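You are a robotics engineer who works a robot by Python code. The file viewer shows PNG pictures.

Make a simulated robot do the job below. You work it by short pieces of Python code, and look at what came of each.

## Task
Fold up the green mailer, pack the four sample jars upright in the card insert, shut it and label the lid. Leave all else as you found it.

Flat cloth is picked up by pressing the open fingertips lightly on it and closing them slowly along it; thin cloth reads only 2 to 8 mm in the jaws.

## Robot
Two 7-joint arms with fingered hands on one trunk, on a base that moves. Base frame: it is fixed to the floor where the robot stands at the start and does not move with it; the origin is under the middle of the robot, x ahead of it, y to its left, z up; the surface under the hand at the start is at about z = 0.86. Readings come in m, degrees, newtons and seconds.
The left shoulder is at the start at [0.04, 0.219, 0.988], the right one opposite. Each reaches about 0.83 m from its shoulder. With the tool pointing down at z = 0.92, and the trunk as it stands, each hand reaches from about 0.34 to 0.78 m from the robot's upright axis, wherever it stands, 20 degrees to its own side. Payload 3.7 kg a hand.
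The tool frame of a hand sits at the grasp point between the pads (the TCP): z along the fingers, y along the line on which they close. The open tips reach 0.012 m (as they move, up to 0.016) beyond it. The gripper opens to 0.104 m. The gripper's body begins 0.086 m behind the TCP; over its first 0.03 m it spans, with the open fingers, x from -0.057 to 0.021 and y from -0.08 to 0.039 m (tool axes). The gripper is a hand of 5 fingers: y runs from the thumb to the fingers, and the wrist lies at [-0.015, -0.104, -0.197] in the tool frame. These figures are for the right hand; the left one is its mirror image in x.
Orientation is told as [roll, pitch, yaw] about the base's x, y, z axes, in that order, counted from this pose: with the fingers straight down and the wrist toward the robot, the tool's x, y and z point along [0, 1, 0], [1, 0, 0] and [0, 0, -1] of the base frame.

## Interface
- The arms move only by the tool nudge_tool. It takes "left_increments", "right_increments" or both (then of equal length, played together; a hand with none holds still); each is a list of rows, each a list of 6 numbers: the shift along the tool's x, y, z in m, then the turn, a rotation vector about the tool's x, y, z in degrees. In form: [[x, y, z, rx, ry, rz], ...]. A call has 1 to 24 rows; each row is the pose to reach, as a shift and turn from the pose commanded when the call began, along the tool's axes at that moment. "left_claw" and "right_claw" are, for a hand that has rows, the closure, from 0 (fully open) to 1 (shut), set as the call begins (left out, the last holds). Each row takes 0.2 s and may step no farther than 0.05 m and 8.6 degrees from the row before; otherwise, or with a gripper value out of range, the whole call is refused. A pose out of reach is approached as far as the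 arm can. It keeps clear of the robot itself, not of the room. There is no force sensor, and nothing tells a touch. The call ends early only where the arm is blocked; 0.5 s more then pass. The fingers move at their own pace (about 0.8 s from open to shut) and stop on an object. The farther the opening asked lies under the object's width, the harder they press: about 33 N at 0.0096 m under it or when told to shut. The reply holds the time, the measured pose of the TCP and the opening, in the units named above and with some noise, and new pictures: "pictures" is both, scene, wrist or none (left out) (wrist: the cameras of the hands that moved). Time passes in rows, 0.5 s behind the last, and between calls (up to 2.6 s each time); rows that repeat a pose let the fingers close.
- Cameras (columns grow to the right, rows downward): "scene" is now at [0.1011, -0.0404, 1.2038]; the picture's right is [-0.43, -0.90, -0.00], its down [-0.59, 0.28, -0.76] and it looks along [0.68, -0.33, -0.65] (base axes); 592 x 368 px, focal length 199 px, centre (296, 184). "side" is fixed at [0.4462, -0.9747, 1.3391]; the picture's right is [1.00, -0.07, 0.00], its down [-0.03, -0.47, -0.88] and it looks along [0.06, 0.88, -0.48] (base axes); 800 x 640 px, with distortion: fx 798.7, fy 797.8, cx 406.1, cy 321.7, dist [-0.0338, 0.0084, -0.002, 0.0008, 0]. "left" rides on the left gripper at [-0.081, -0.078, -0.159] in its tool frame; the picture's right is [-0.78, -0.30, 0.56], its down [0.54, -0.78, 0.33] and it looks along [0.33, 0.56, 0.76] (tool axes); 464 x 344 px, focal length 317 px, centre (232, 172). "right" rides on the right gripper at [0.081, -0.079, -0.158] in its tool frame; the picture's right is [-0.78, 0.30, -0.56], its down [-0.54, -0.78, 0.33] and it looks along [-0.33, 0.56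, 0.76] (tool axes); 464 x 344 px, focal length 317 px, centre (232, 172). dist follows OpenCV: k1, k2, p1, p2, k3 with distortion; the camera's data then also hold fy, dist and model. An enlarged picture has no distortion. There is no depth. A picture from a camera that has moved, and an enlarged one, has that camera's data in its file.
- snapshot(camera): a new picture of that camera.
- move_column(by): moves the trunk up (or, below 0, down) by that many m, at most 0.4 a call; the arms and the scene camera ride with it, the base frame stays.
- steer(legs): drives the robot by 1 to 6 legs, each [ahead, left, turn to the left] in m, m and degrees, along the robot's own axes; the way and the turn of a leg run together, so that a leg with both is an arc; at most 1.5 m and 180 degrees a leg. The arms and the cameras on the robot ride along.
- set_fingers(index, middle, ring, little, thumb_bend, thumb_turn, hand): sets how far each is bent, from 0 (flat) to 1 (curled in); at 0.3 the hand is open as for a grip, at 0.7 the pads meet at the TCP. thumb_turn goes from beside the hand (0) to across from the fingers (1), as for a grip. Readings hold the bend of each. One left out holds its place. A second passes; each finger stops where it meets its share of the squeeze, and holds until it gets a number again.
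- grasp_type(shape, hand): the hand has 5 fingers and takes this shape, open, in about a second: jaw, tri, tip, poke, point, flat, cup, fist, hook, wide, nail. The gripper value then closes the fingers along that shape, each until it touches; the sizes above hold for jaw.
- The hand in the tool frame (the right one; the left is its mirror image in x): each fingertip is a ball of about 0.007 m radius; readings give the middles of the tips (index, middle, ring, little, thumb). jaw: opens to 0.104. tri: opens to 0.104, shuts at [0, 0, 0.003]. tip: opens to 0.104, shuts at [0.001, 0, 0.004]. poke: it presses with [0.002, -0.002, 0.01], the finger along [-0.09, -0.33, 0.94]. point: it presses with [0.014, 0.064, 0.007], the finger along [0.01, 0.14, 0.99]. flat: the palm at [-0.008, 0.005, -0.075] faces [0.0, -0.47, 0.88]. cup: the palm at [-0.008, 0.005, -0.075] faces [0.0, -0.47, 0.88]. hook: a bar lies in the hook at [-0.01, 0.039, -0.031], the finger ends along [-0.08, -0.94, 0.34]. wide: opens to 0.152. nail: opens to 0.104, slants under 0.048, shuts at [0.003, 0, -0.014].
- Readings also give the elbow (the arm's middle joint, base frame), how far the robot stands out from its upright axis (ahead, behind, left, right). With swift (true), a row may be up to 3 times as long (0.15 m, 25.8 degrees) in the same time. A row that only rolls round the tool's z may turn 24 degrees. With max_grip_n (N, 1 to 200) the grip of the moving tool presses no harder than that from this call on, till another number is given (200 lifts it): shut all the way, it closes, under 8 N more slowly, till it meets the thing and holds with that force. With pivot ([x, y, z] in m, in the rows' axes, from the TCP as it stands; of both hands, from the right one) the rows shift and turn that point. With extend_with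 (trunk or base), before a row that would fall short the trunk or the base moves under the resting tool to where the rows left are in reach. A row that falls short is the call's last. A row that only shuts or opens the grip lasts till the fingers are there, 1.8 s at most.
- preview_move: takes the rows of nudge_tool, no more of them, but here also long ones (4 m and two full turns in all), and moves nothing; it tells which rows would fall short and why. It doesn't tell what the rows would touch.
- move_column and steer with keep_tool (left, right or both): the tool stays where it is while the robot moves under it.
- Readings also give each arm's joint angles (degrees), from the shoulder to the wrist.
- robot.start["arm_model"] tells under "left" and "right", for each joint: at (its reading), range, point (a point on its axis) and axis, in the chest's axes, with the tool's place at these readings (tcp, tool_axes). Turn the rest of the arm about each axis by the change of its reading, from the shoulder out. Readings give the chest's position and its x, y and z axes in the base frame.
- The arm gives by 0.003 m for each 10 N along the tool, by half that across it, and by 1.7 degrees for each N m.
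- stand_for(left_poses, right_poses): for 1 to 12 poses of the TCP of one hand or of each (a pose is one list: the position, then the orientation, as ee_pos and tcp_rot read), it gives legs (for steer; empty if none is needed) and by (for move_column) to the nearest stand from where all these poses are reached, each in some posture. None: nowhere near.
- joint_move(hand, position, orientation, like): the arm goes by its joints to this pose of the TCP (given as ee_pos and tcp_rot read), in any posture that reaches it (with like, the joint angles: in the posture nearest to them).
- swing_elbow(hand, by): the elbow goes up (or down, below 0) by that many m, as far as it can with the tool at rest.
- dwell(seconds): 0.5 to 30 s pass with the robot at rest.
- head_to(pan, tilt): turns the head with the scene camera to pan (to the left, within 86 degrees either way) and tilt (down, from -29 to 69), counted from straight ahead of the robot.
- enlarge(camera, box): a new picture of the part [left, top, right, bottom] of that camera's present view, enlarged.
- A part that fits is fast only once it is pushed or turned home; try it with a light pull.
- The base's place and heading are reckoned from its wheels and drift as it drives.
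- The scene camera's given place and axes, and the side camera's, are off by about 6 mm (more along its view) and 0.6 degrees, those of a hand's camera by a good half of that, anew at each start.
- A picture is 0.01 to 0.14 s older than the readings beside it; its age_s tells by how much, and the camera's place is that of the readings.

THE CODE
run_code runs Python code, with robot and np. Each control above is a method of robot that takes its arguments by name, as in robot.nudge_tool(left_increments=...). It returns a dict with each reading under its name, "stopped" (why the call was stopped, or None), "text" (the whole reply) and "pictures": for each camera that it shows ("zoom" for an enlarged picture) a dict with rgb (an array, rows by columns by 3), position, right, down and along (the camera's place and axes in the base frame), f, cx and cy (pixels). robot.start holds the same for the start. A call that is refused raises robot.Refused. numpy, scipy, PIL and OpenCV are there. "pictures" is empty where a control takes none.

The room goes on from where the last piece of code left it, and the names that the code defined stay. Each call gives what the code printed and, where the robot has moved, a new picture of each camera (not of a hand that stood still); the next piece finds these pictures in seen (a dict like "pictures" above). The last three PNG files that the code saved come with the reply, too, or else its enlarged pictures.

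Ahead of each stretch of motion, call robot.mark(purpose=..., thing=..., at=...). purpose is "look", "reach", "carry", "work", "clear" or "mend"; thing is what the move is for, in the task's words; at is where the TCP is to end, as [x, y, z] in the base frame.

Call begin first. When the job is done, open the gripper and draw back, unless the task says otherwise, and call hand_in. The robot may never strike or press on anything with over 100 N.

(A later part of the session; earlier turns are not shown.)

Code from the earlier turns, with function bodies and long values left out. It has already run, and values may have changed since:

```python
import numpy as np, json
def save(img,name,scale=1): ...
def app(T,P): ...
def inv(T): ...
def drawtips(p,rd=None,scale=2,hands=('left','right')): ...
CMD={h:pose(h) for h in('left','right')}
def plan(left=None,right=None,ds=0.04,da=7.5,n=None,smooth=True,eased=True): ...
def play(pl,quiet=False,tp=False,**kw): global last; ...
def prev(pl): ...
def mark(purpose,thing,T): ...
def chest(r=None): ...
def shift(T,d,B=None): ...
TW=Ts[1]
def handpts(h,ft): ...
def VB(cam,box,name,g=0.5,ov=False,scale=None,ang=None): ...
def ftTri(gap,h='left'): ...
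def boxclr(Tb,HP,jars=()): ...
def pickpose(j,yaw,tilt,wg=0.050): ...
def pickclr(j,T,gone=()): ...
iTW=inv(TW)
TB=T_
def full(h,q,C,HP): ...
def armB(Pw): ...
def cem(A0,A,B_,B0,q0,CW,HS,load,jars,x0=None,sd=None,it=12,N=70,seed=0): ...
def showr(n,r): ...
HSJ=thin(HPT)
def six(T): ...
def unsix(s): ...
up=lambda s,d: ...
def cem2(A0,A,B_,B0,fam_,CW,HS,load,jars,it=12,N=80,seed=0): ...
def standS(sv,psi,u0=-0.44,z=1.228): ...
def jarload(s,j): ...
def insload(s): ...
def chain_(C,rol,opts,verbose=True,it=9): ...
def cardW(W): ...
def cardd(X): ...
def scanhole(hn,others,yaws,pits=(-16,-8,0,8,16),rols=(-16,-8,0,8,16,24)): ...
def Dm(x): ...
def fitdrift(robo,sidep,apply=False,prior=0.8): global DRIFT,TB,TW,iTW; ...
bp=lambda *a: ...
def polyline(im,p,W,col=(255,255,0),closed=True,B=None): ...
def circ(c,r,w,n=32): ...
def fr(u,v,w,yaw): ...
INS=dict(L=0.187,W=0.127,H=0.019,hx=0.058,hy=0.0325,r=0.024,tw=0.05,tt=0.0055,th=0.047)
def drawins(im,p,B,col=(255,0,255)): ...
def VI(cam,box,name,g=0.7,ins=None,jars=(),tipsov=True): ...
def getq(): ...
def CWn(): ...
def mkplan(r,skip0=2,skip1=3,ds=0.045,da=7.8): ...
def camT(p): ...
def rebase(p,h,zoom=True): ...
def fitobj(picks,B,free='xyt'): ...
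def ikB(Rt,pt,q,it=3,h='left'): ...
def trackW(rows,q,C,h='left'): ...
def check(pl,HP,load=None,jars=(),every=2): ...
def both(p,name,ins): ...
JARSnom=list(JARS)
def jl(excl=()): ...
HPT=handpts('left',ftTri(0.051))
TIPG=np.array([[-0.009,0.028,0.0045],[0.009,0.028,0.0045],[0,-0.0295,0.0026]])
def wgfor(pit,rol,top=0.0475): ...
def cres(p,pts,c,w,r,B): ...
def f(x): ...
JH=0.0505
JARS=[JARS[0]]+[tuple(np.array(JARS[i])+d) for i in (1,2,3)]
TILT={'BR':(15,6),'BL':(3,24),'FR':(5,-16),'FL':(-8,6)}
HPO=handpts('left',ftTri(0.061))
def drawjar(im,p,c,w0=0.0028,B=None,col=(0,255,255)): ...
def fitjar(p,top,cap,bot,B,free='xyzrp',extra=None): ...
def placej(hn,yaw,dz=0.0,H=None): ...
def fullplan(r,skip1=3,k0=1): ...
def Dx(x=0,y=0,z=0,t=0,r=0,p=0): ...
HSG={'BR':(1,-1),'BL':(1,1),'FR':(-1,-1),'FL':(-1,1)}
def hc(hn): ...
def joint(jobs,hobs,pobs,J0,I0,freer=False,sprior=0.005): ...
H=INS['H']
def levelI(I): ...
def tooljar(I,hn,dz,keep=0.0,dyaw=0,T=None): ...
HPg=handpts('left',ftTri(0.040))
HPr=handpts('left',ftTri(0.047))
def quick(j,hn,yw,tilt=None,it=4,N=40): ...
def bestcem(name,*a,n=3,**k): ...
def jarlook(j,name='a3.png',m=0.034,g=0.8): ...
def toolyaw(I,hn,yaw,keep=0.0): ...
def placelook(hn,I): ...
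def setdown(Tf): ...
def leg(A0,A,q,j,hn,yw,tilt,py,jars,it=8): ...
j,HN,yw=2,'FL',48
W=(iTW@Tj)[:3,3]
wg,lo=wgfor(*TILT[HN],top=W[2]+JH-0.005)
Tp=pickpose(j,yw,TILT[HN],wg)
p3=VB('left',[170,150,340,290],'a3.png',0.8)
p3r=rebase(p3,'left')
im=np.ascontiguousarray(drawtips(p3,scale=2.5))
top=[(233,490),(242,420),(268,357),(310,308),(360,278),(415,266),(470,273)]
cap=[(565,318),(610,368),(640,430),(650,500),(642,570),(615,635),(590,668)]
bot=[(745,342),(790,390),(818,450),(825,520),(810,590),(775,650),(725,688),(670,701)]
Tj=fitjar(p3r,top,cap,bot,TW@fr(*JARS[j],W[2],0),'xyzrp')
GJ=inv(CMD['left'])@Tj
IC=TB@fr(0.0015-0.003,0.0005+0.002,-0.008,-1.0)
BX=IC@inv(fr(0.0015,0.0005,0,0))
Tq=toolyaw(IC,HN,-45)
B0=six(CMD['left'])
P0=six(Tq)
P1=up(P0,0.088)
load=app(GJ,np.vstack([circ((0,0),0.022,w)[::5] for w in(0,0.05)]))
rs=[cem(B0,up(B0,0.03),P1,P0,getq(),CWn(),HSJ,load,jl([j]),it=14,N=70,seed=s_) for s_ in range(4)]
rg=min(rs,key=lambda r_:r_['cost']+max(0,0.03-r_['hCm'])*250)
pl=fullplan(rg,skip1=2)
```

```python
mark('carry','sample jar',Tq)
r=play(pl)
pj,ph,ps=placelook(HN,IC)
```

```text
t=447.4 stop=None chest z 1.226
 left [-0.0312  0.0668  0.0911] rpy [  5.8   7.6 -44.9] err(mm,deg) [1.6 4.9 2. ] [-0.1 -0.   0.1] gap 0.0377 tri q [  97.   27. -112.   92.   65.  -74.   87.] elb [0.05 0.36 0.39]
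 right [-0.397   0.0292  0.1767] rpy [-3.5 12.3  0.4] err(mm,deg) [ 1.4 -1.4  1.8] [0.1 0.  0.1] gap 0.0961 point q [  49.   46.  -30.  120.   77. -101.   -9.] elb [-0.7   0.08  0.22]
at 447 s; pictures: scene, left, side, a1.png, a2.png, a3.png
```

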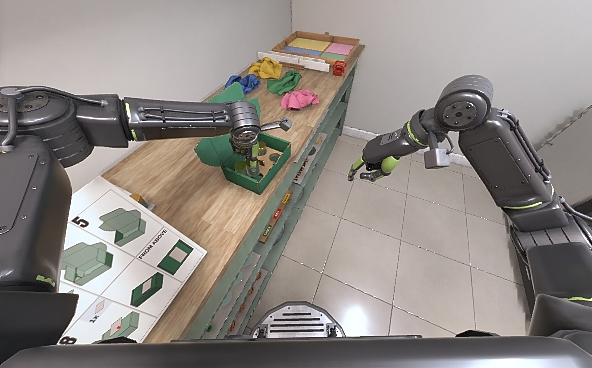

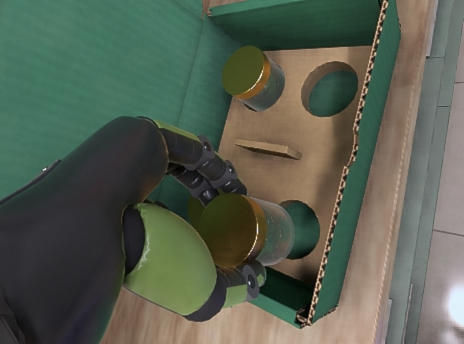

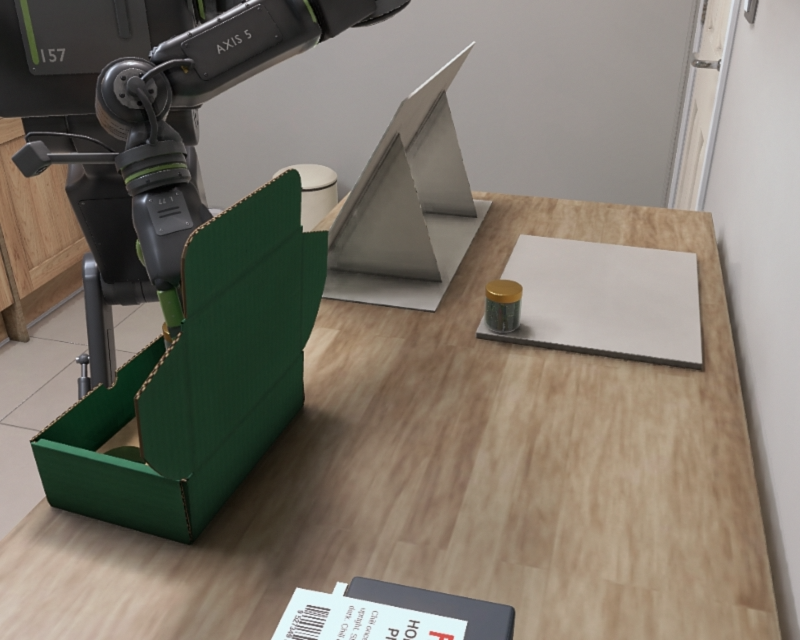

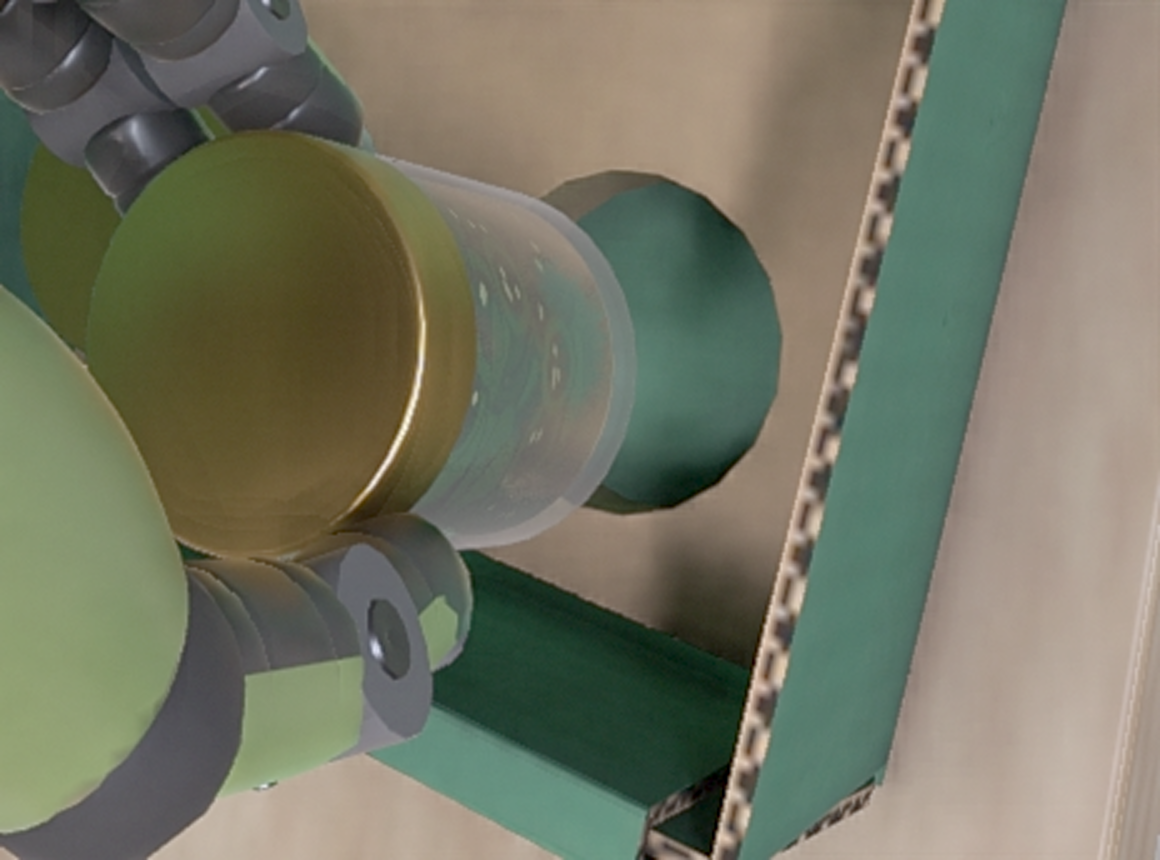

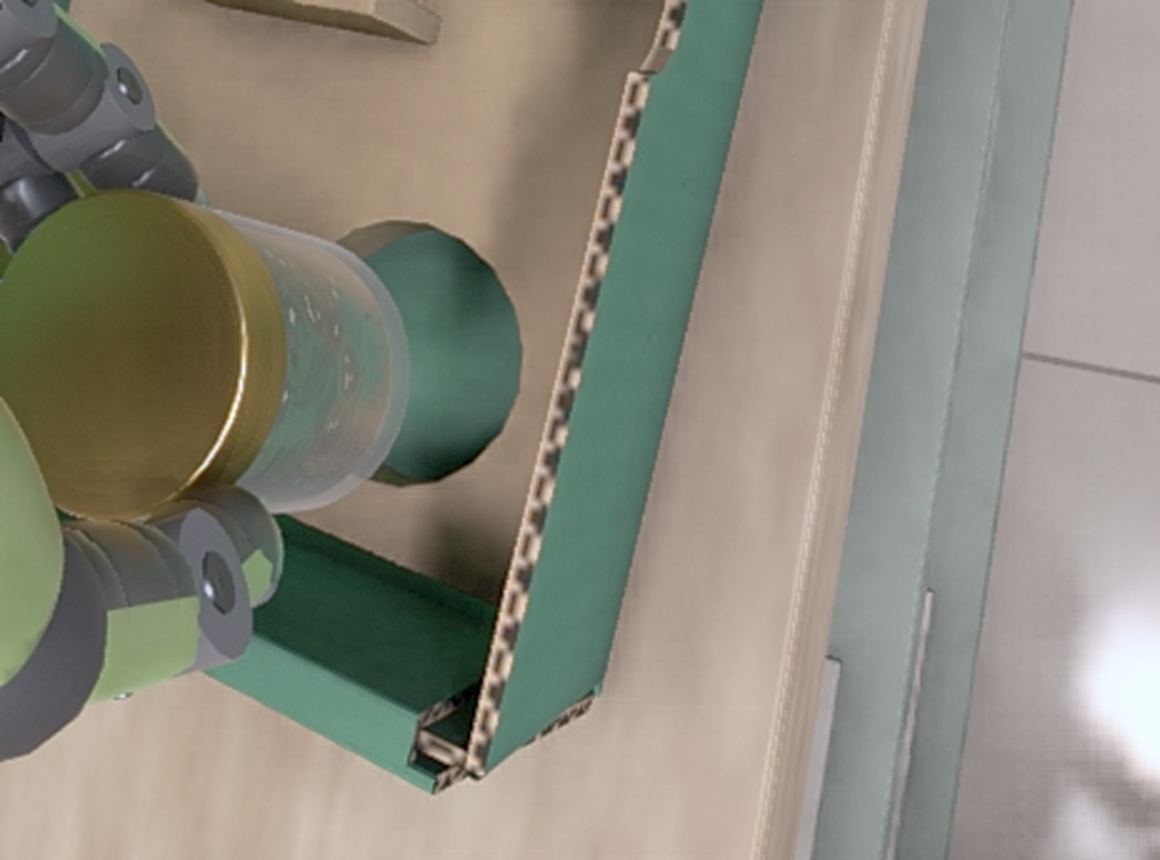

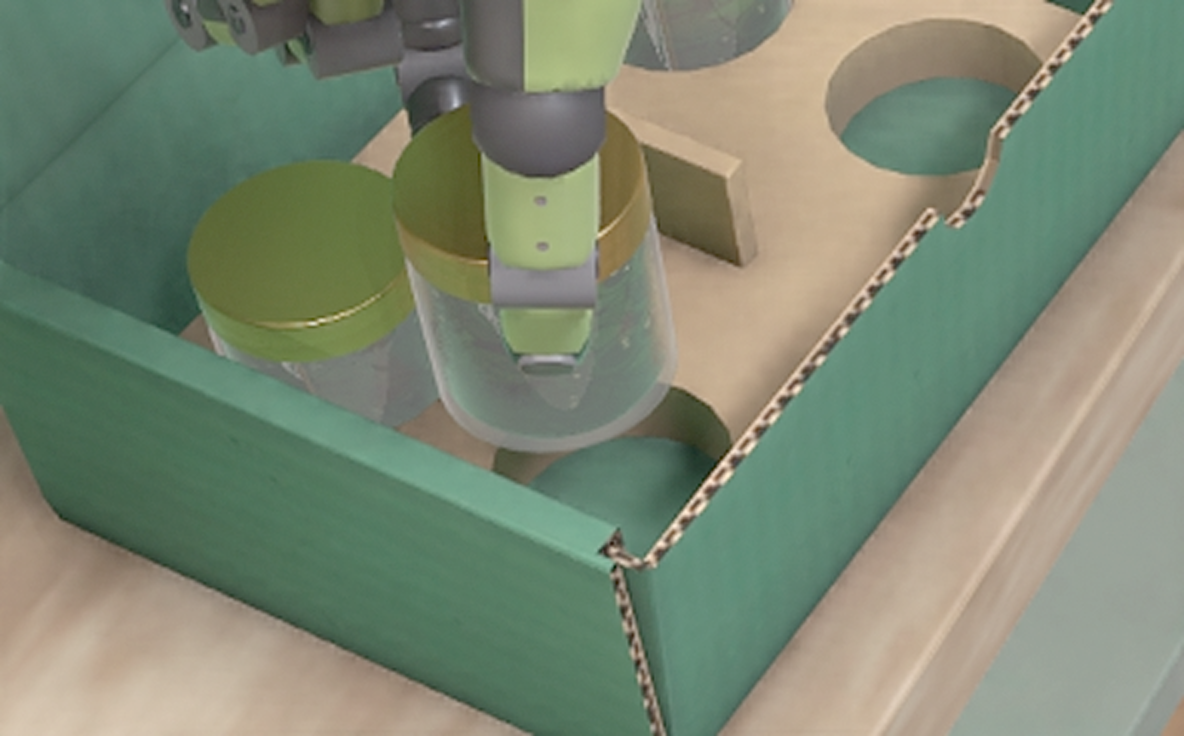

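```python
ph=VB('left',[215,35,385,165],'a2.png',0.6);ph=rebase(ph,'left')
```

```text
at 447 s; pictures: a2.png
```

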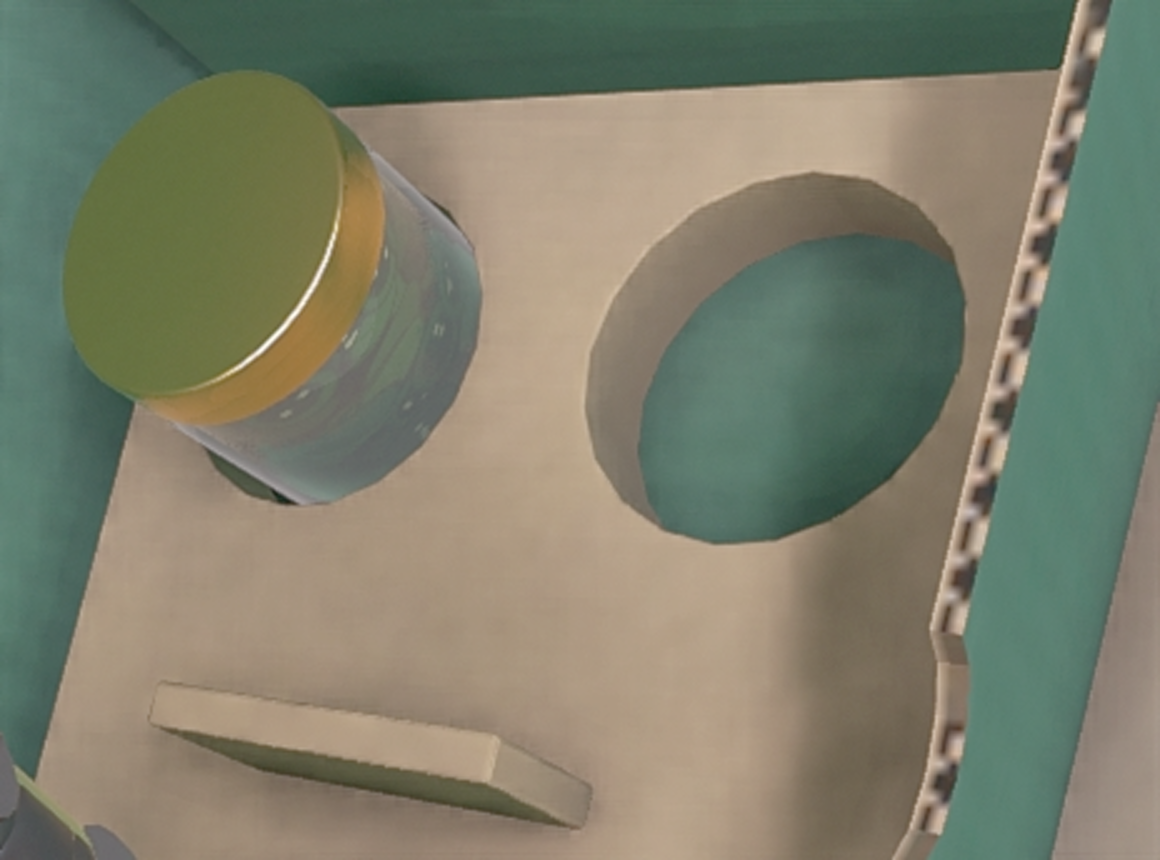

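```python
jobs=[(pj,'top',[(87,340),(96,280),(120,220),(165,168),(215,138),(270,130),(320,138),(230,556)],'h'),(pj,'cap',[(425,200),(458,255),(475,320),(474,390),(455,450),(425,497)],'h'),(pj,'bot',[(570,220),(607,262),(630,315),(636,375),(625,435),(597,492),(555,527),(505,545)],'h'),
 (ps,'bot',[(450,415),(485,441),(535,451),(590,445),(640,420),(675,375)],'s'),(ps,'top',[(391,200),(402,157),(432,125),(465,107),(640,150)],'s')]
hobs=[(pj,'FL',H,[(540,200),(572,178),(615,170),(662,176),(705,198),(742,233),(768,280),(781,335),(777,390),(756,440),(722,480),(678,505),(628,515),(590,508)],'h'),
 (pj,'FL',0,[(580,218),(612,196),(650,183),(605,488),(640,503)],'h'),
 (ph,'FR',H,[(585,410),(591,352),(613,297),(650,248),(700,207),(758,182),(816,172),(870,180),(918,210),(950,250),(966,302),(961,365),(937,425),(895,477),(838,517),(777,540),(718,544),(665,530),(625,500),(597,460)],'h'),
 (ph,'FR',0,[(637,445),(645,395),(665,348),(700,302),(747,266),(800,242),(857,233),(910,240)],'h'),
 (ph,'BR',H,[(470,245),(482,295),(475,350),(452,405),(418,450),(372,484),(322,503),(275,502),(235,483)],'h'),
 (ps,'FL',H,[(492,468),(680,386),(712,407),(730,440)],'s'),(ps,'FR',H,[(825,100),(840,62),(875,33),(925,19),(975,22),(1020,40),(840,140),(880,165),(930,175)],'s')]
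for hx in(0.0575,0.058,0.0585):
    INS['hx']=hx;J,I=joint(jobs,hobs,[],CMD['left']@GJ,IC,False);print(hc(HN),np.round(1e3*((inv(I)@J)[:2,3]-hc(HN)),1))
```

```text
jar [-0.0011  0.0001 -0.0004  0.0624  2.1598] ins [-0.0032 -0.0044  0.0067 -0.8288] [-0.82  0.34] r 0.0237 scene [ 0.008  -0.0043 -0.0071] rms 0.45
 jar in insert [-0.0304  0.0623  0.0508] axis [-0.4 -3. ]
[-0.0325  0.0575] [2.1 4.8]
jar [-0.0012  0.0003 -0.0009 -0.0561  2.22  ] ins [-0.0024 -0.0046  0.0052 -0.6855] [-0.59  0.14] r 0.0238 scene [ 0.0077 -0.0043 -0.0065] rms 0.34
 jar in insert [-0.0307  0.0629  0.0517] axis [-0.1 -2.8]
[-0.0325  0.058 ] [1.8 4.9]
jar [-0.0013  0.0005 -0.0014 -0.1922  2.2779] ins [-0.0015 -0.0048  0.0037 -0.5276] [-0.35 -0.13] r 0.0239 scene [ 0.0074 -0.0045 -0.006 ] rms 0.26
 jar in insert [-0.0309  0.0634  0.0525] axis [ 0.3 -2.6]
[-0.0325  0.0585] [1.6 4.9]
at 447 s; pictures: none, as the robot has not moved
```

```python
for hx,hy in((0.059,0.0325),(0.0595,0.0325),(0.059,0.032),(0.059,0.033)):
    INS['hx']=hx;INS['hy']=hy;J,I=joint(jobs,hobs,[],CMD['left']@GJ,IC,False);print(hc(HN),np.round(1e3*((inv(I)@J)[:2,3]-hc(HN)),1))
```

```text
jar [-0.0014  0.0008 -0.002  -0.3535  2.3368] ins [-0.0006 -0.0049  0.0023 -0.3622] [-0.13 -0.54] r 0.0239 scene [ 0.0071 -0.005  -0.0057] rms 0.23
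 jar in insert [-0.0309  0.0639  0.0533] axis [ 0.8 -2.5]
[-0.0325  0.059 ] [1.6 4.9]
jar [-0.0015  0.001  -0.0025 -0.4904  2.382 ] ins [ 0.0003 -0.005   0.0009 -0.2156] [ 0.05 -0.97] r 0.0240 scene [ 0.0067 -0.0052 -0.0052] rms 0.26
 jar in insert [-0.031   0.0644  0.0543] axis [ 1.4 -2.3]
[-0.0325  0.0595] [1.5 4.9]
jar [-0.0014  0.0008 -0.0019 -0.3272  2.3243] ins [-0.001  -0.0048  0.0029 -0.2709] [-0.04 -1.15] r 0.0239 scene [ 0.007  -0.0047 -0.0056] rms 0.24
 jar in insert [-0.03    0.0639  0.053 ] axis [ 1.4 -2.4]
[-0.032  0.059] [2.  4.9]
jar [-0.0014  0.0008 -0.0021 -0.3672  2.3442] ins [-0.0003 -0.005   0.002  -0.4484] [-0.2  -0.12] r 0.0239 scene [ 0.0072 -0.0052 -0.0059] rms 0.30
 jar in insert [-0.0318  0.0639  0.0535] axis [ 0.4 -2.6]
[-0.033  0.059] [1.2 4.9]
at 447 s; pictures: none, as the robot has not moved
```

```python
INS['hx']=0.059;INS['hy']=0.0323;J,I=joint(jobs,hobs,[],CMD['left']@GJ,IC,False)
HOLES={k:tuple(hc(k)+[0.0015,0.0005]) for k in HSG}
GJ=inv(CMD['left'])@J;Il=levelI(I);BX=Il@inv(fr(0.0015,0.0005,0,0))
for keep in(0.3,):
  for dy in(-6,-4,-2,0,2):
    T=tooljar(Il,HN,0,keep,dy);print(keep,dy,np.round(six(T),3),[ (round(1e3*c[0],1),c[1],str(c[2])) for c in(boxclr(inv(BX)@T,HPg,['BL']),boxclr(inv(BX)@T,HPr,['BL']))],'low tip %.4f'%app(inv(BX)@T,TIPG)[:,2].min())
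```

```text
jar [-0.0014  0.0008 -0.002  -0.3435  2.3317] ins [-0.0007 -0.0048  0.0026 -0.3184] [-0.09 -0.82] r 0.0239 scene [ 0.007  -0.0048 -0.0056] rms 0.23
 jar in insert [-0.0305  0.0639  0.0532] axis [ 1.1 -2.4]
0.3 -6 [ -0.089   0.019   0.036 -55.638  -6.402   4.806] [(np.float64(7.3), 'iwL', 'thumb2'), (np.float64(5.2), 'iwL', 'thumb2')] low tip 0.0335
0.3 -4 [ -0.089   0.019   0.036 -53.638  -6.402   4.806] [(np.float64(8.1), 'iwL', 'thumb2'), (np.float64(6.1), 'iwL', 'thumb2')] low tip 0.0335
0.3 -2 [ -0.089   0.019   0.036 -51.638  -6.402   4.806] [(np.float64(8.7), 'BL', 'middle2'), (np.float64(7.1), 'iwL', 'thumb2')] low tip 0.0335
0.3 0 [ -0.089   0.019   0.036 -49.638  -6.402   4.806] [(np.float64(7.4), 'BL', 'middle2'), (np.float64(7.0), 'BL', 'middle2')] low tip 0.0335
0.3 2 [ -0.089   0.019   0.036 -47.638  -6.402   4.806] [(np.float64(6.2), 'BL', 'middle2'), (np.float64(5.6), 'BL', 'middle2')] low tip 0.0335
at 447 s; pictures: none, as the robot has not moved
```

```python
Tf=shift(tooljar(Il,HN,0,0.3,-1.5),[-0.0005,0,0.0002]);print(np.round(TB[:3,:3].T@(Tf[:3,3]-CMD['left'][:3,3]),4))
r=play(setdown(Tf),tp=False)
pj,ph,ps=placelook(HN,IC)
```

```text
[-0.0017 -0.0037 -0.053 ]
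t=449.0 stop=None chest z 1.224
 left [-0.032   0.0591  0.0417] rpy [  4.6   6.2 -46.4] err(mm,deg) [2.5 0.9 5.6] [-0.3  0.   0.3] gap 0.0374 tri q [  91.   26. -113.   90.   58.  -69.   89.] elb [0.05 0.35 0.36]
 right [-0.3971  0.0297  0.1768] rpy [-3.6 12.3  0.4] err(mm,deg) [ 1.3 -0.9  1.9] [-0.   0.   0.1] gap 0.0961 point q [  49.   46.  -30.  120.   77. -101.   -9.] elb [-0.7   0.08  0.22]
at 449 s; pictures: scene, left, side, a1.png, a2.png, a3.png
```

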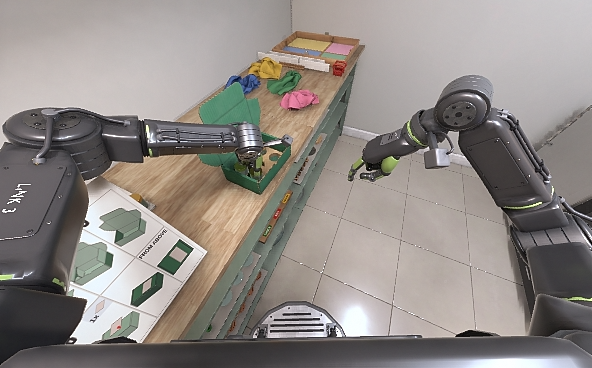

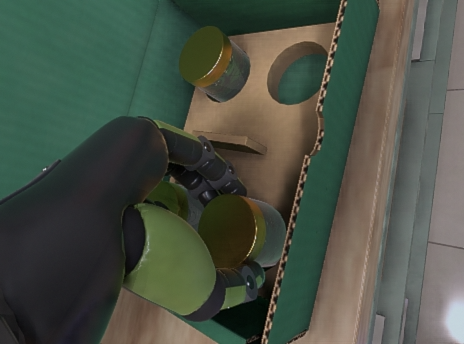

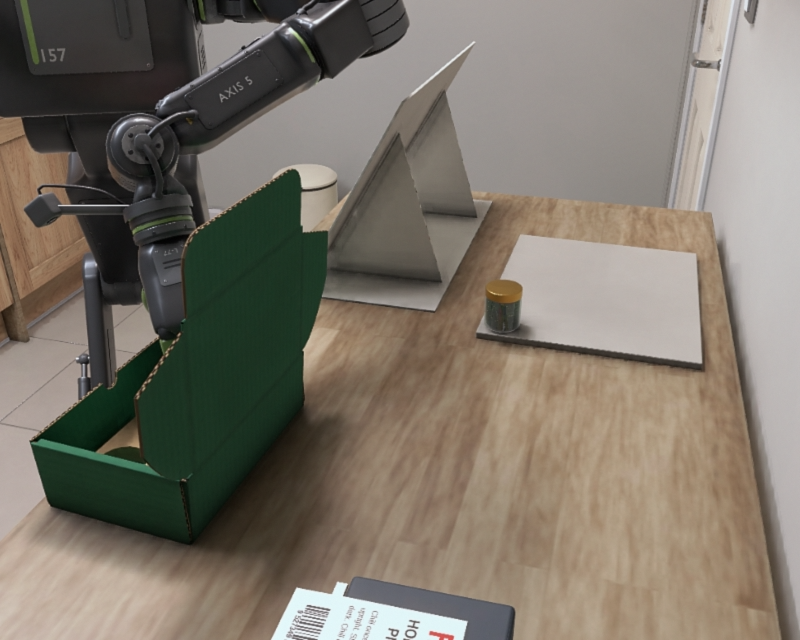

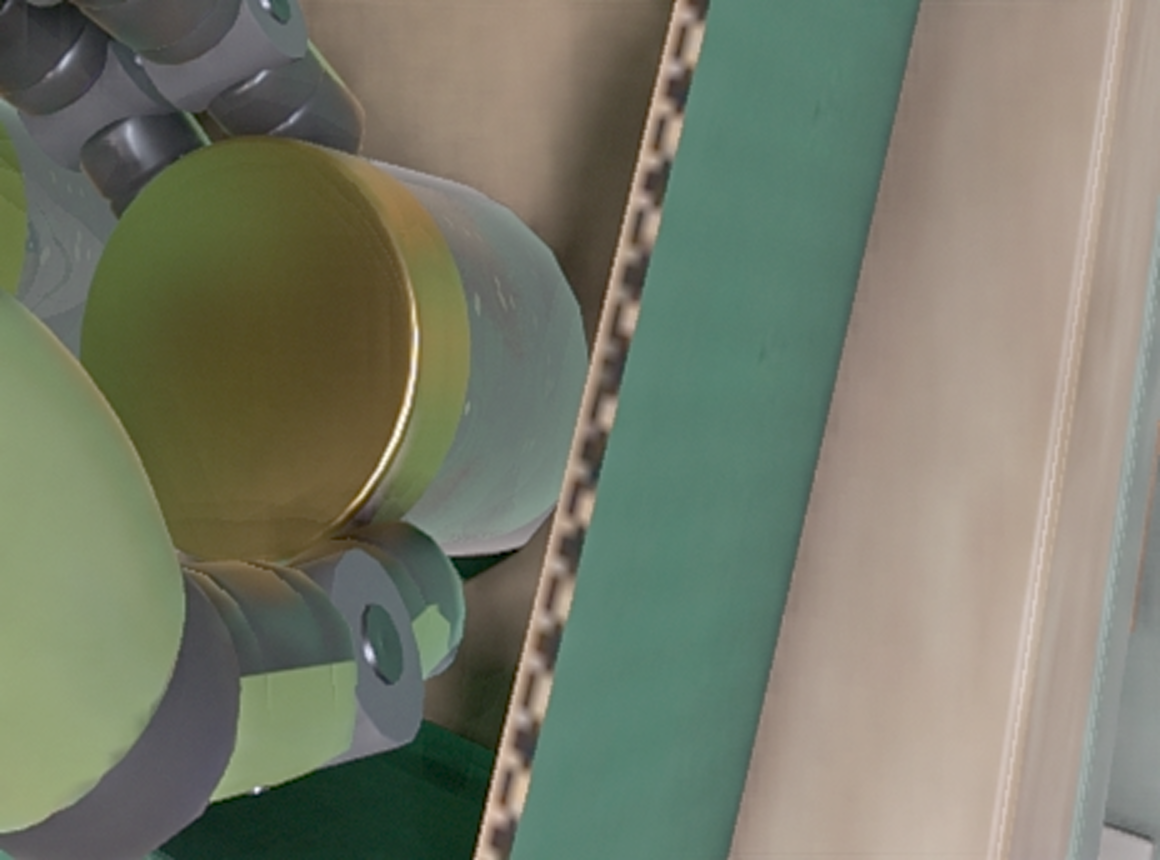

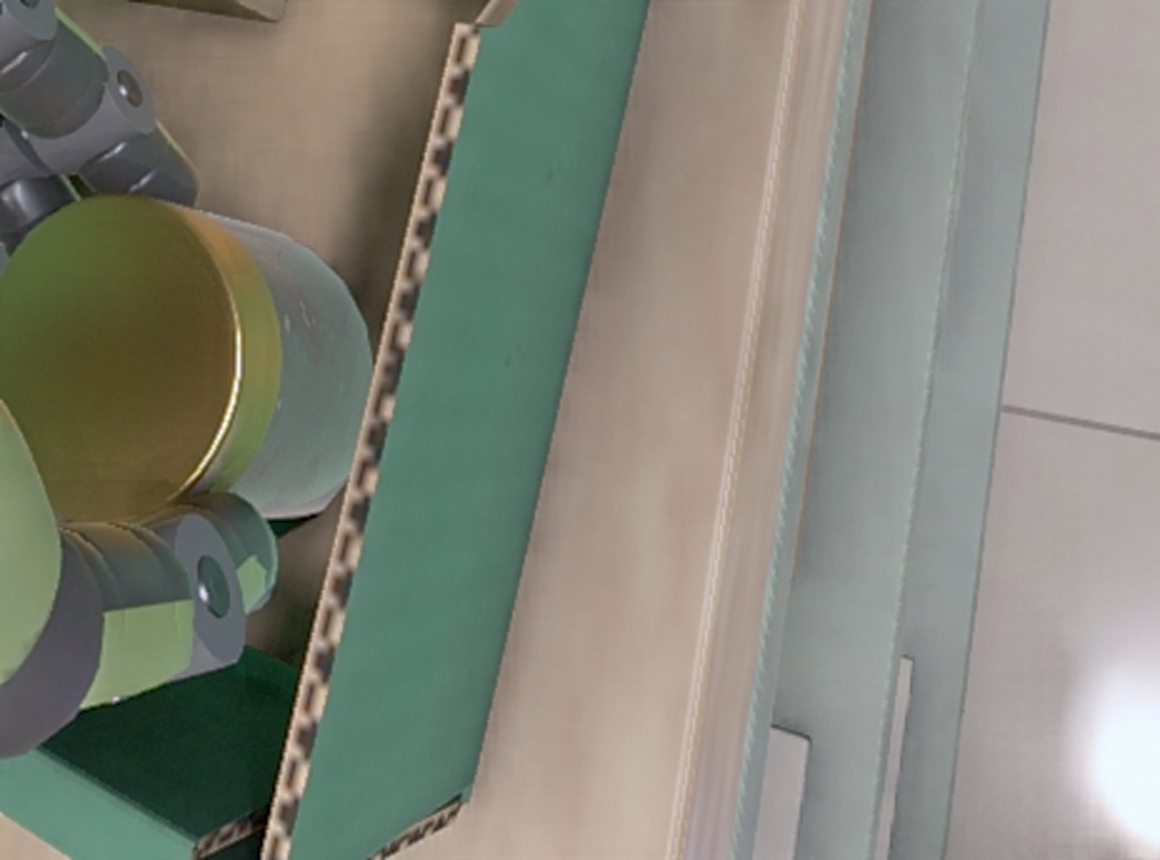

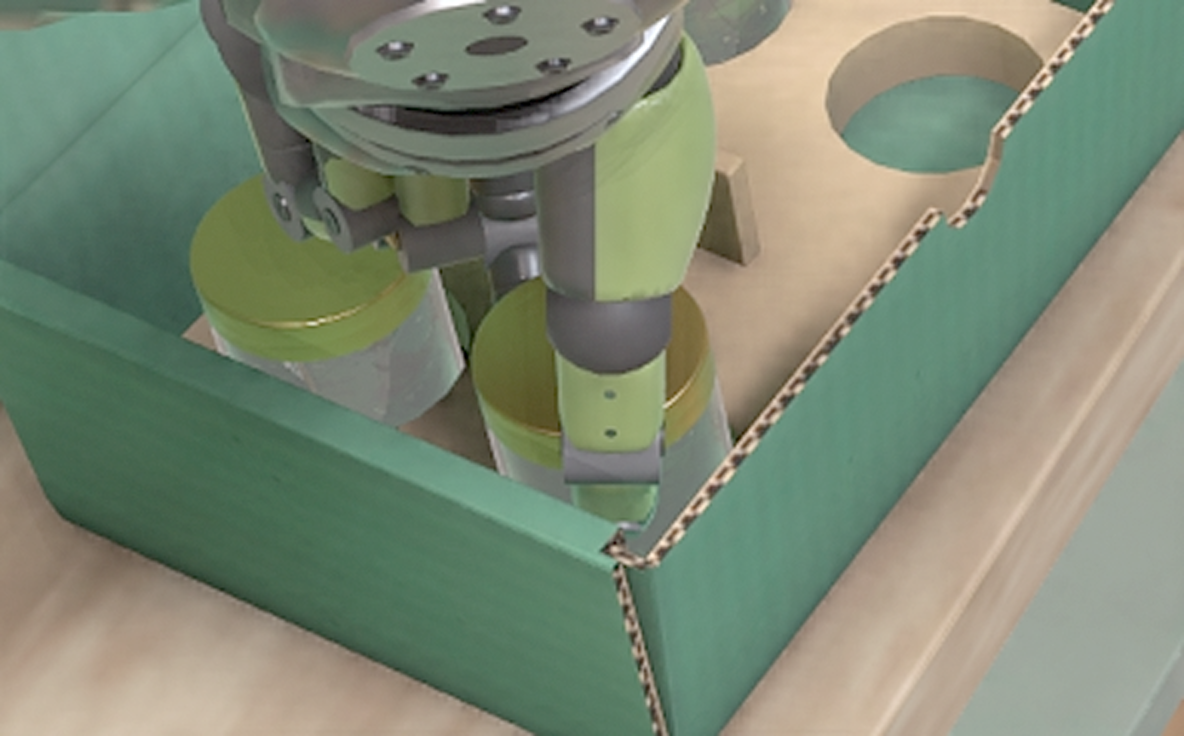

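```python
JARS[2]=None
Cs=CMD['left'].copy();A0=six(Cs)
pl0={'left':[shift(Cs,d) for d in ([0,0,0.0005],[0,0,0.008],[0,0,0.026],[0.0,0.0,0.052])]};A=six(pl0['left'][-1])
j,HN=0,'FR'
JARS[0]=(JARSnom[0][0]-0.002,JARSnom[0][1]-0.004)
RR={}
for yw in(-75,-82,-90,-98):
    wg,lo=wgfor(*TILT[HN],top=0.049);Tp=pickpose(j,yw,TILT[HN],wg);B0=six(Tp)
    rs=[cem(A0,A,up(B0,0.04),B0,getq(),CWn(),HSJ,None,jl(),it=12,N=60,seed=s_) for s_ in range(2)]
    for r_ in rs: showr('go%d'%yw,r_)
    RR[yw]=min(rs,key=lambda r_:r_['cost']+max(0,0.03-r_['hCm'])*250)
```

```text
go-75   cost 32.5 rows 13.3 aC 20 aL 81 hC 4/24 mg 19 E 0.0 rate 13 J4 125 J6 25 top 0.21 q [  98   90 -123   90  123  -25  -31]
go-75   cost 32.7 rows 12.9 aC 20 aL 81 hC 4/21 mg 22 E 0.0 rate 16 J4 122 J6 25 top 0.21 q [  96   90 -121   90  123  -25  -31]
go-82   cost 29.5 rows 14.4 aC 25 aL 81 hC 4/20 mg 25 E 0.0 rate 15 J4 119 J6 30 top 0.25 q [  97   88 -122   85  136  -30  -48]
go-82   cost 29.6 rows 13.7 aC 24 aL 81 hC 4/33 mg 26 E 0.0 rate 17 J4 118 J6 30 top 0.24 q [  94   88 -120   85  135  -30  -47]
go-90   cost 25.8 rows 14.3 aC 29 aL 81 hC 4/23 mg 20 E 0.0 rate 14 J4 118 J6 38 top 0.23 q [  93   85 -119   80  144  -38  -61]
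go-90   cost 25.9 rows 13.8 aC 28 aL 81 hC 4/33 mg 20 E 0.0 rate 16 J4 121 J6 38 top 0.24 q [  91   85 -117   80  144  -38  -61]
go-98   cost 24.8 rows 15.4 aC 31 aL 81 hC 4/29 mg 15 E 0.0 rate 13 J4 120 J6 46 top 0.27 q [  90   82 -117   74  149  -46  -71]
go-98   cost 24.7 rows 14.4 aC 30 aL 81 hC 4/32 mg 15 E 0.0 rate 17 J4 118 J6 46 top 0.26 q [  89   82 -115   74  149  -46  -70]
at 449 s; pictures: none, as the robot has not moved
```

```python
yw=-92
wg,lo=wgfor(*TILT[HN],top=0.049);Tp=pickpose(j,yw,TILT[HN],wg);B0=six(Tp)
rs=[cem(A0,A,up(B0,0.045),B0,getq(),CWn(),HSJ,None,jl(),it=14,N=70,seed=s_) for s_ in range(4)]
for r_ in rs: showr('go%d'%yw,r_)
rg=min(rs,key=lambda r_:r_['cost']+max(0,0.03-r_['hCm'])*250+0.2*r_['rate'])
CMD['left']=pl0['left'][-1];plg=plan(left=[unsix(s_) for s_ in rg['S'][3:-3]],ds=0.04,da=7);CMD['left']=Cs
check({'left':pl0['left']+plg['left']},HPO,None,jl(),every=2);print(len(plg['left']))
print([round(1e3*boxclr(inv(BX)@T,handpts('left',ftTri(0.052)),['BL'])[0],1) for T in pl0['left']+plg['left'][:5]])
_=prev({'left':pl0['left']+plg['left']})
```

```text
go-92   cost 25.2 rows 14.3 aC 29 aL 81 hC 4/24 mg 18 E 0.0 rate 15 J4 115 J6 40 top 0.24 q [  92   84 -118   78  146  -40  -63]
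go-92   cost 25.5 rows 13.8 aC 29 aL 81 hC 4/27 mg 19 E 0.0 rate 17 J4 120 J6 40 top 0.24 q [  91   84 -117   78  145  -40  -63]
go-92   cost 25.4 rows 14.6 aC 29 aL 81 hC 4/25 mg 18 E 0.0 rate 16 J4 116 J6 40 top 0.27 q [  92   84 -118   78  146  -40  -63]
go-92   cost 25.0 rows 13.6 aC 29 aL 81 hC 4/29 mg 19 E 0.0 rate 17 J4 119 J6 40 top 0.24 q [  91   84 -118   78  145  -40  -63]
[ -0.089   0.019   0.037 -51.138  -6.402   4.806] [  91   25 -113   88   58  -68   89] [ 47  82 227   2  34 309 999 999 999] e0
[ -0.089   0.019   0.062 -51.138  -6.402   4.806] [  93   26 -112   90   60  -70   87] [ 58 108 235   7  35 314 999 999 999] e0
[ -0.084   0.029   0.102 -53.727  -6.239   4.635] [  98   30 -110   95   63  -72   84] [ 73 111 234  28  37 314 999 999 999] e0
[ -0.06    0.077   0.155 -66.354  -5.158   3.518] [ 105   44 -109  108   66  -68   70] [ 87 113 184  45  36 292 999 999 999] e0
[ -0.034   0.127   0.206 -78.017  -3.429   1.732] [ 112   59 -107  117   74  -65   50] [ 92 152 141  52  27 273 999 999 999] e0
[  0.006   0.178   0.242 -85.571   0.005  -1.794] [ 116   75 -104  119   87  -62   27] [ 73 205  83  65  25 247 999 999 999] e0
[  0.07    0.21    0.218 -84.971   3.644  -5.543] [ 113   86 -106  113   93  -55   10] [ 48 220  29  72  31 183 999 999 999] e0
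[  0.131   0.235   0.18  -86.613   5.626  -7.586] [ 110   91 -109  102  106  -50  -13] [ 37 238  62 115  38 118 999 999 999] e0
[  0.184   0.262   0.132 -90.582   6.766  -8.761] [ 105   90 -114   87  125  -48  -41] [ 35 270  53 170  33  61 999 999 999] e0
[  0.196   0.268   0.094 -92.      7.     -9.   ] [ 100   87 -117   81  135  -45  -53] [ 35 275  59 186  29  25 999 999 999] e0
19 rows; min armC,armB,hC,hB,mg,hJ,ldC,ldB,ldJ [ 35  82  29   2  25  25 999 999 999]
15
[np.float64(6.0), np.float64(7.2), np.float64(8.8), np.float64(24.5), np.float64(33.3), np.float64(47.9), np.float64(46.3), np.float64(53.3), np.float64(55.0)]
19 rows; every row is in reach
left fingertips at the last pose, as now bent (base frame): [[0.613, -0.142, 0.959], [0.629, -0.149, 0.957], [0.667, -0.12, 1.019], [0.679, -0.123, 1.021], [0.639, -0.097, 0.952]]
at 449 s; pictures: scene, side
```

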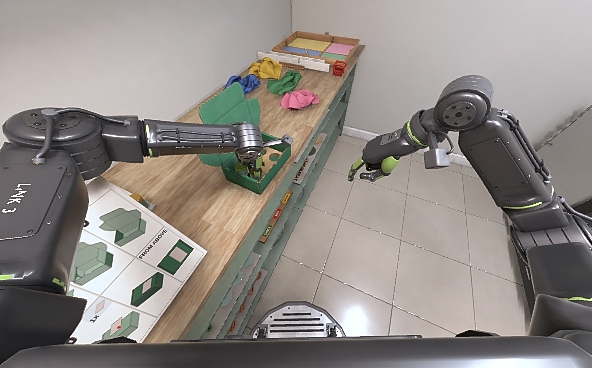

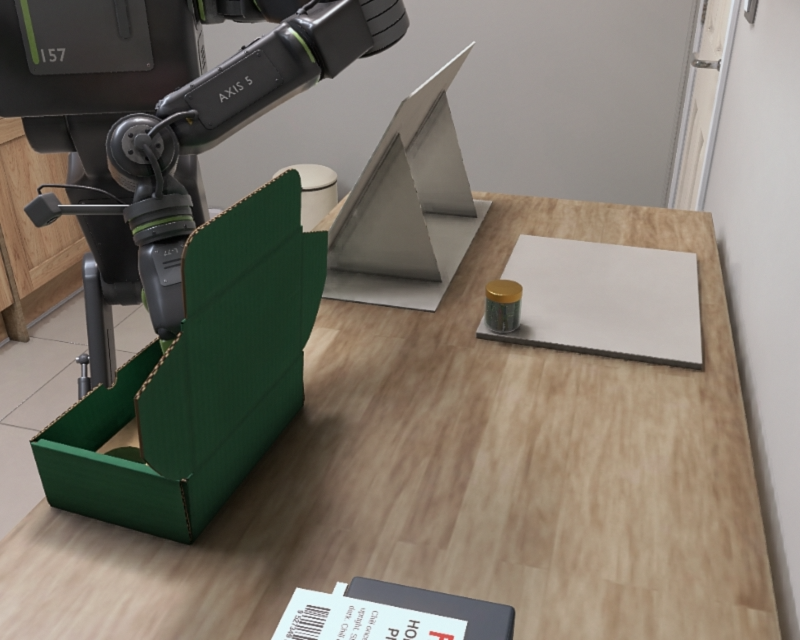

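```python
n=len(plg['left']);plg={'left':[shift(T,[0,-0.014*np.exp(-((i-8)/3.0)**2)*(i<n-1),0],TW) for i,T in enumerate(plg['left'])]}
check({'left':pl0['left']+plg['left']},HPO,None,jl(),every=30)
mark('clear','sample jar',pl0['left'][-1])
r=play(pl0,left_claw=0.51,quiet=True)
mark('reach','sample jar',Tp)
r=play(plg,left_claw=0.40)
p3r=jarlook(j)
p1=VB('scene',[222,130,296,196],'a1.png',0.7)
print(full('left',getq(),chest(),HPO))
```

```text
[ -0.089   0.019   0.037 -51.138  -6.402   4.806] [  91   25 -113   88   58  -68   89] [ 47  82 227   2  34 309 999 999 999] e0
[  0.196   0.268   0.094 -92.      7.     -9.   ] [  98   87 -116   81  135  -45  -53] [ 35 275  59 186  29  25 999 999 999] e0
19 rows; min armC,armB,hC,hB,mg,hJ,ldC,ldB,ldJ [ 35  82  43   2  27  25 999 999 999]
t=455.1 stop=None chest z 1.225
 left [0.2304 0.3331 0.0963] rpy [ -9.3  -7.3 -87.4] err(mm,deg) [0.1 4.1 2.7] [-0.3  0.3  0.1] gap 0.0610 tri q [  94.   89. -111.   82.  135.  -46.  -53.] elb [0.09 0.68 0.36]
 right [-0.3971  0.0309  0.1753] rpy [-3.5 12.3  0.5] err(mm,deg) [1.3 0.4 0.4] [0.1 0.  0.2] gap 0.0961 point q [  49.   46.  -30.  119.   76. -101.  -10.] elb [-0.7   0.08  0.22]
[ 34 282  61 191  29]
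at 455 s; pictures: scene, left, side, a3.png, a1.png
```

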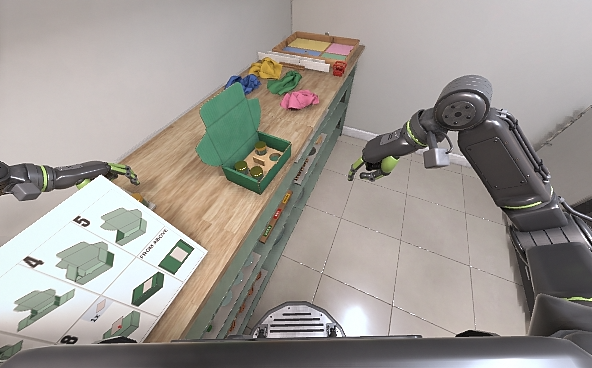

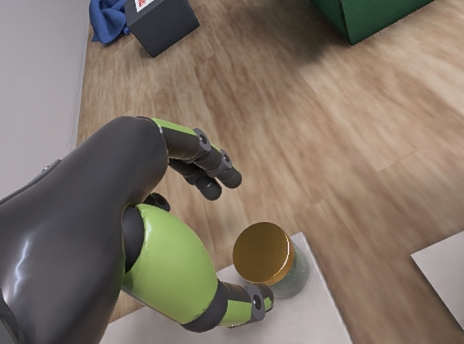

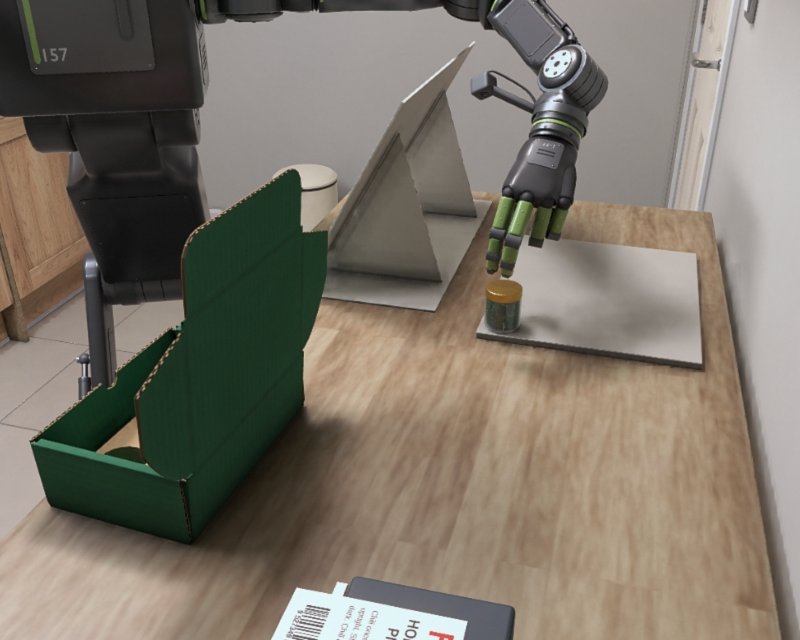

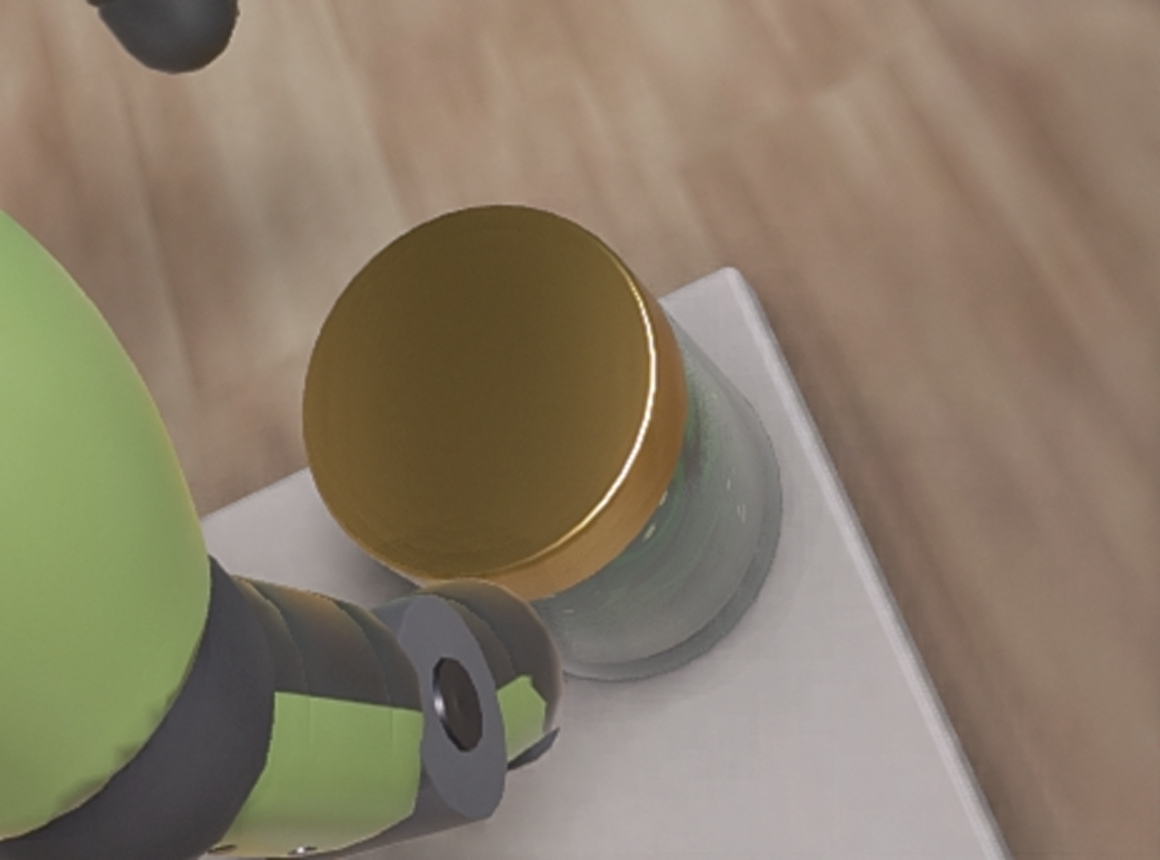

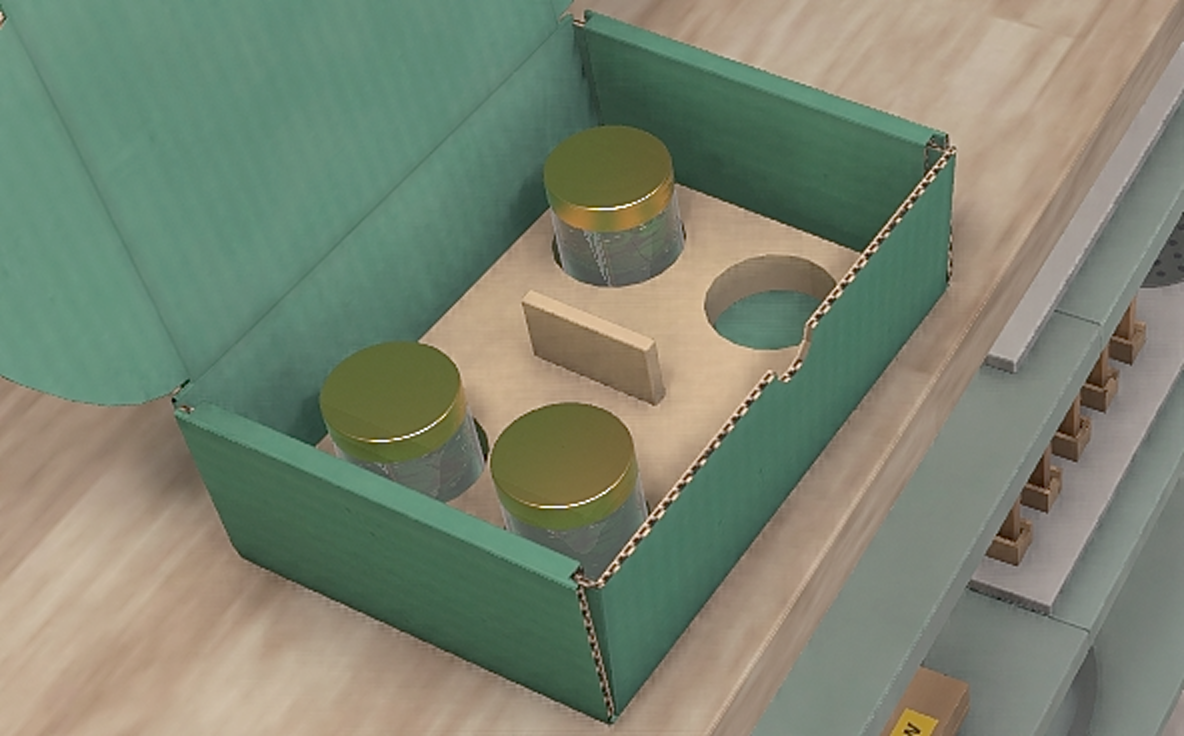

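```python
top=[(303,410),(313,350),(345,288),(390,242),(445,213),(500,205),(555,214),(600,239),(312,470),(342,528)];cap=[(672,330),(687,390),(683,450),(660,508),(622,556),(575,586),(535,600)];bot=[(760,420),(779,470),(780,525),(765,580),(735,628),(690,662),(640,679),(590,680)]
Tj=fitjar(p3r,top,cap,bot,TW@fr(*JARS[j],0.002,0),'xyz');W=(iTW@Tj)[:3,3];print(np.round(W,4),JARS[j])
JARS[j]=tuple(W[:2])
wg,lo=wgfor(*TILT[HN],top=W[2]+JH-0.005);Tp=pickpose(j,yw,TILT[HN],wg);print(wg,lo,pickclr(j,Tp))
pl=plan(left=[shift(Tp,[0,0,0.022]),Tp],ds=0.016);check(pl,HPO,None,jl([j]),every=9)
p2=VB('side',[400,0,560,130],'a2.png',0.8)
```

```text
{'x': 0.0001, 'y': -0.0012, 'z': 0.002} rms 0.17
[0.1957 0.2669 0.004 ] (0.1956, 0.2681)
0.046127735293165856 0.04292472016730549 (np.float64(0.05072484018786261), 'card')
[  0.196   0.268   0.088 -92.      7.     -9.   ] [  93   87 -112   82  135  -44  -53] [ 34 274  59 186  29 999 999 999 999] e0
[  0.196   0.267   0.049 -92.      7.     -9.   ] [  87   84 -112   79  144  -40  -62] [ 29 269  70 191  20 999 999 999 999] e0
5 rows; min armC,armB,hC,hB,mg,hJ,ldC,ldB,ldJ [ 29 269  59 186  20 999 999 999 999]
at 455 s; pictures: a2.png
```

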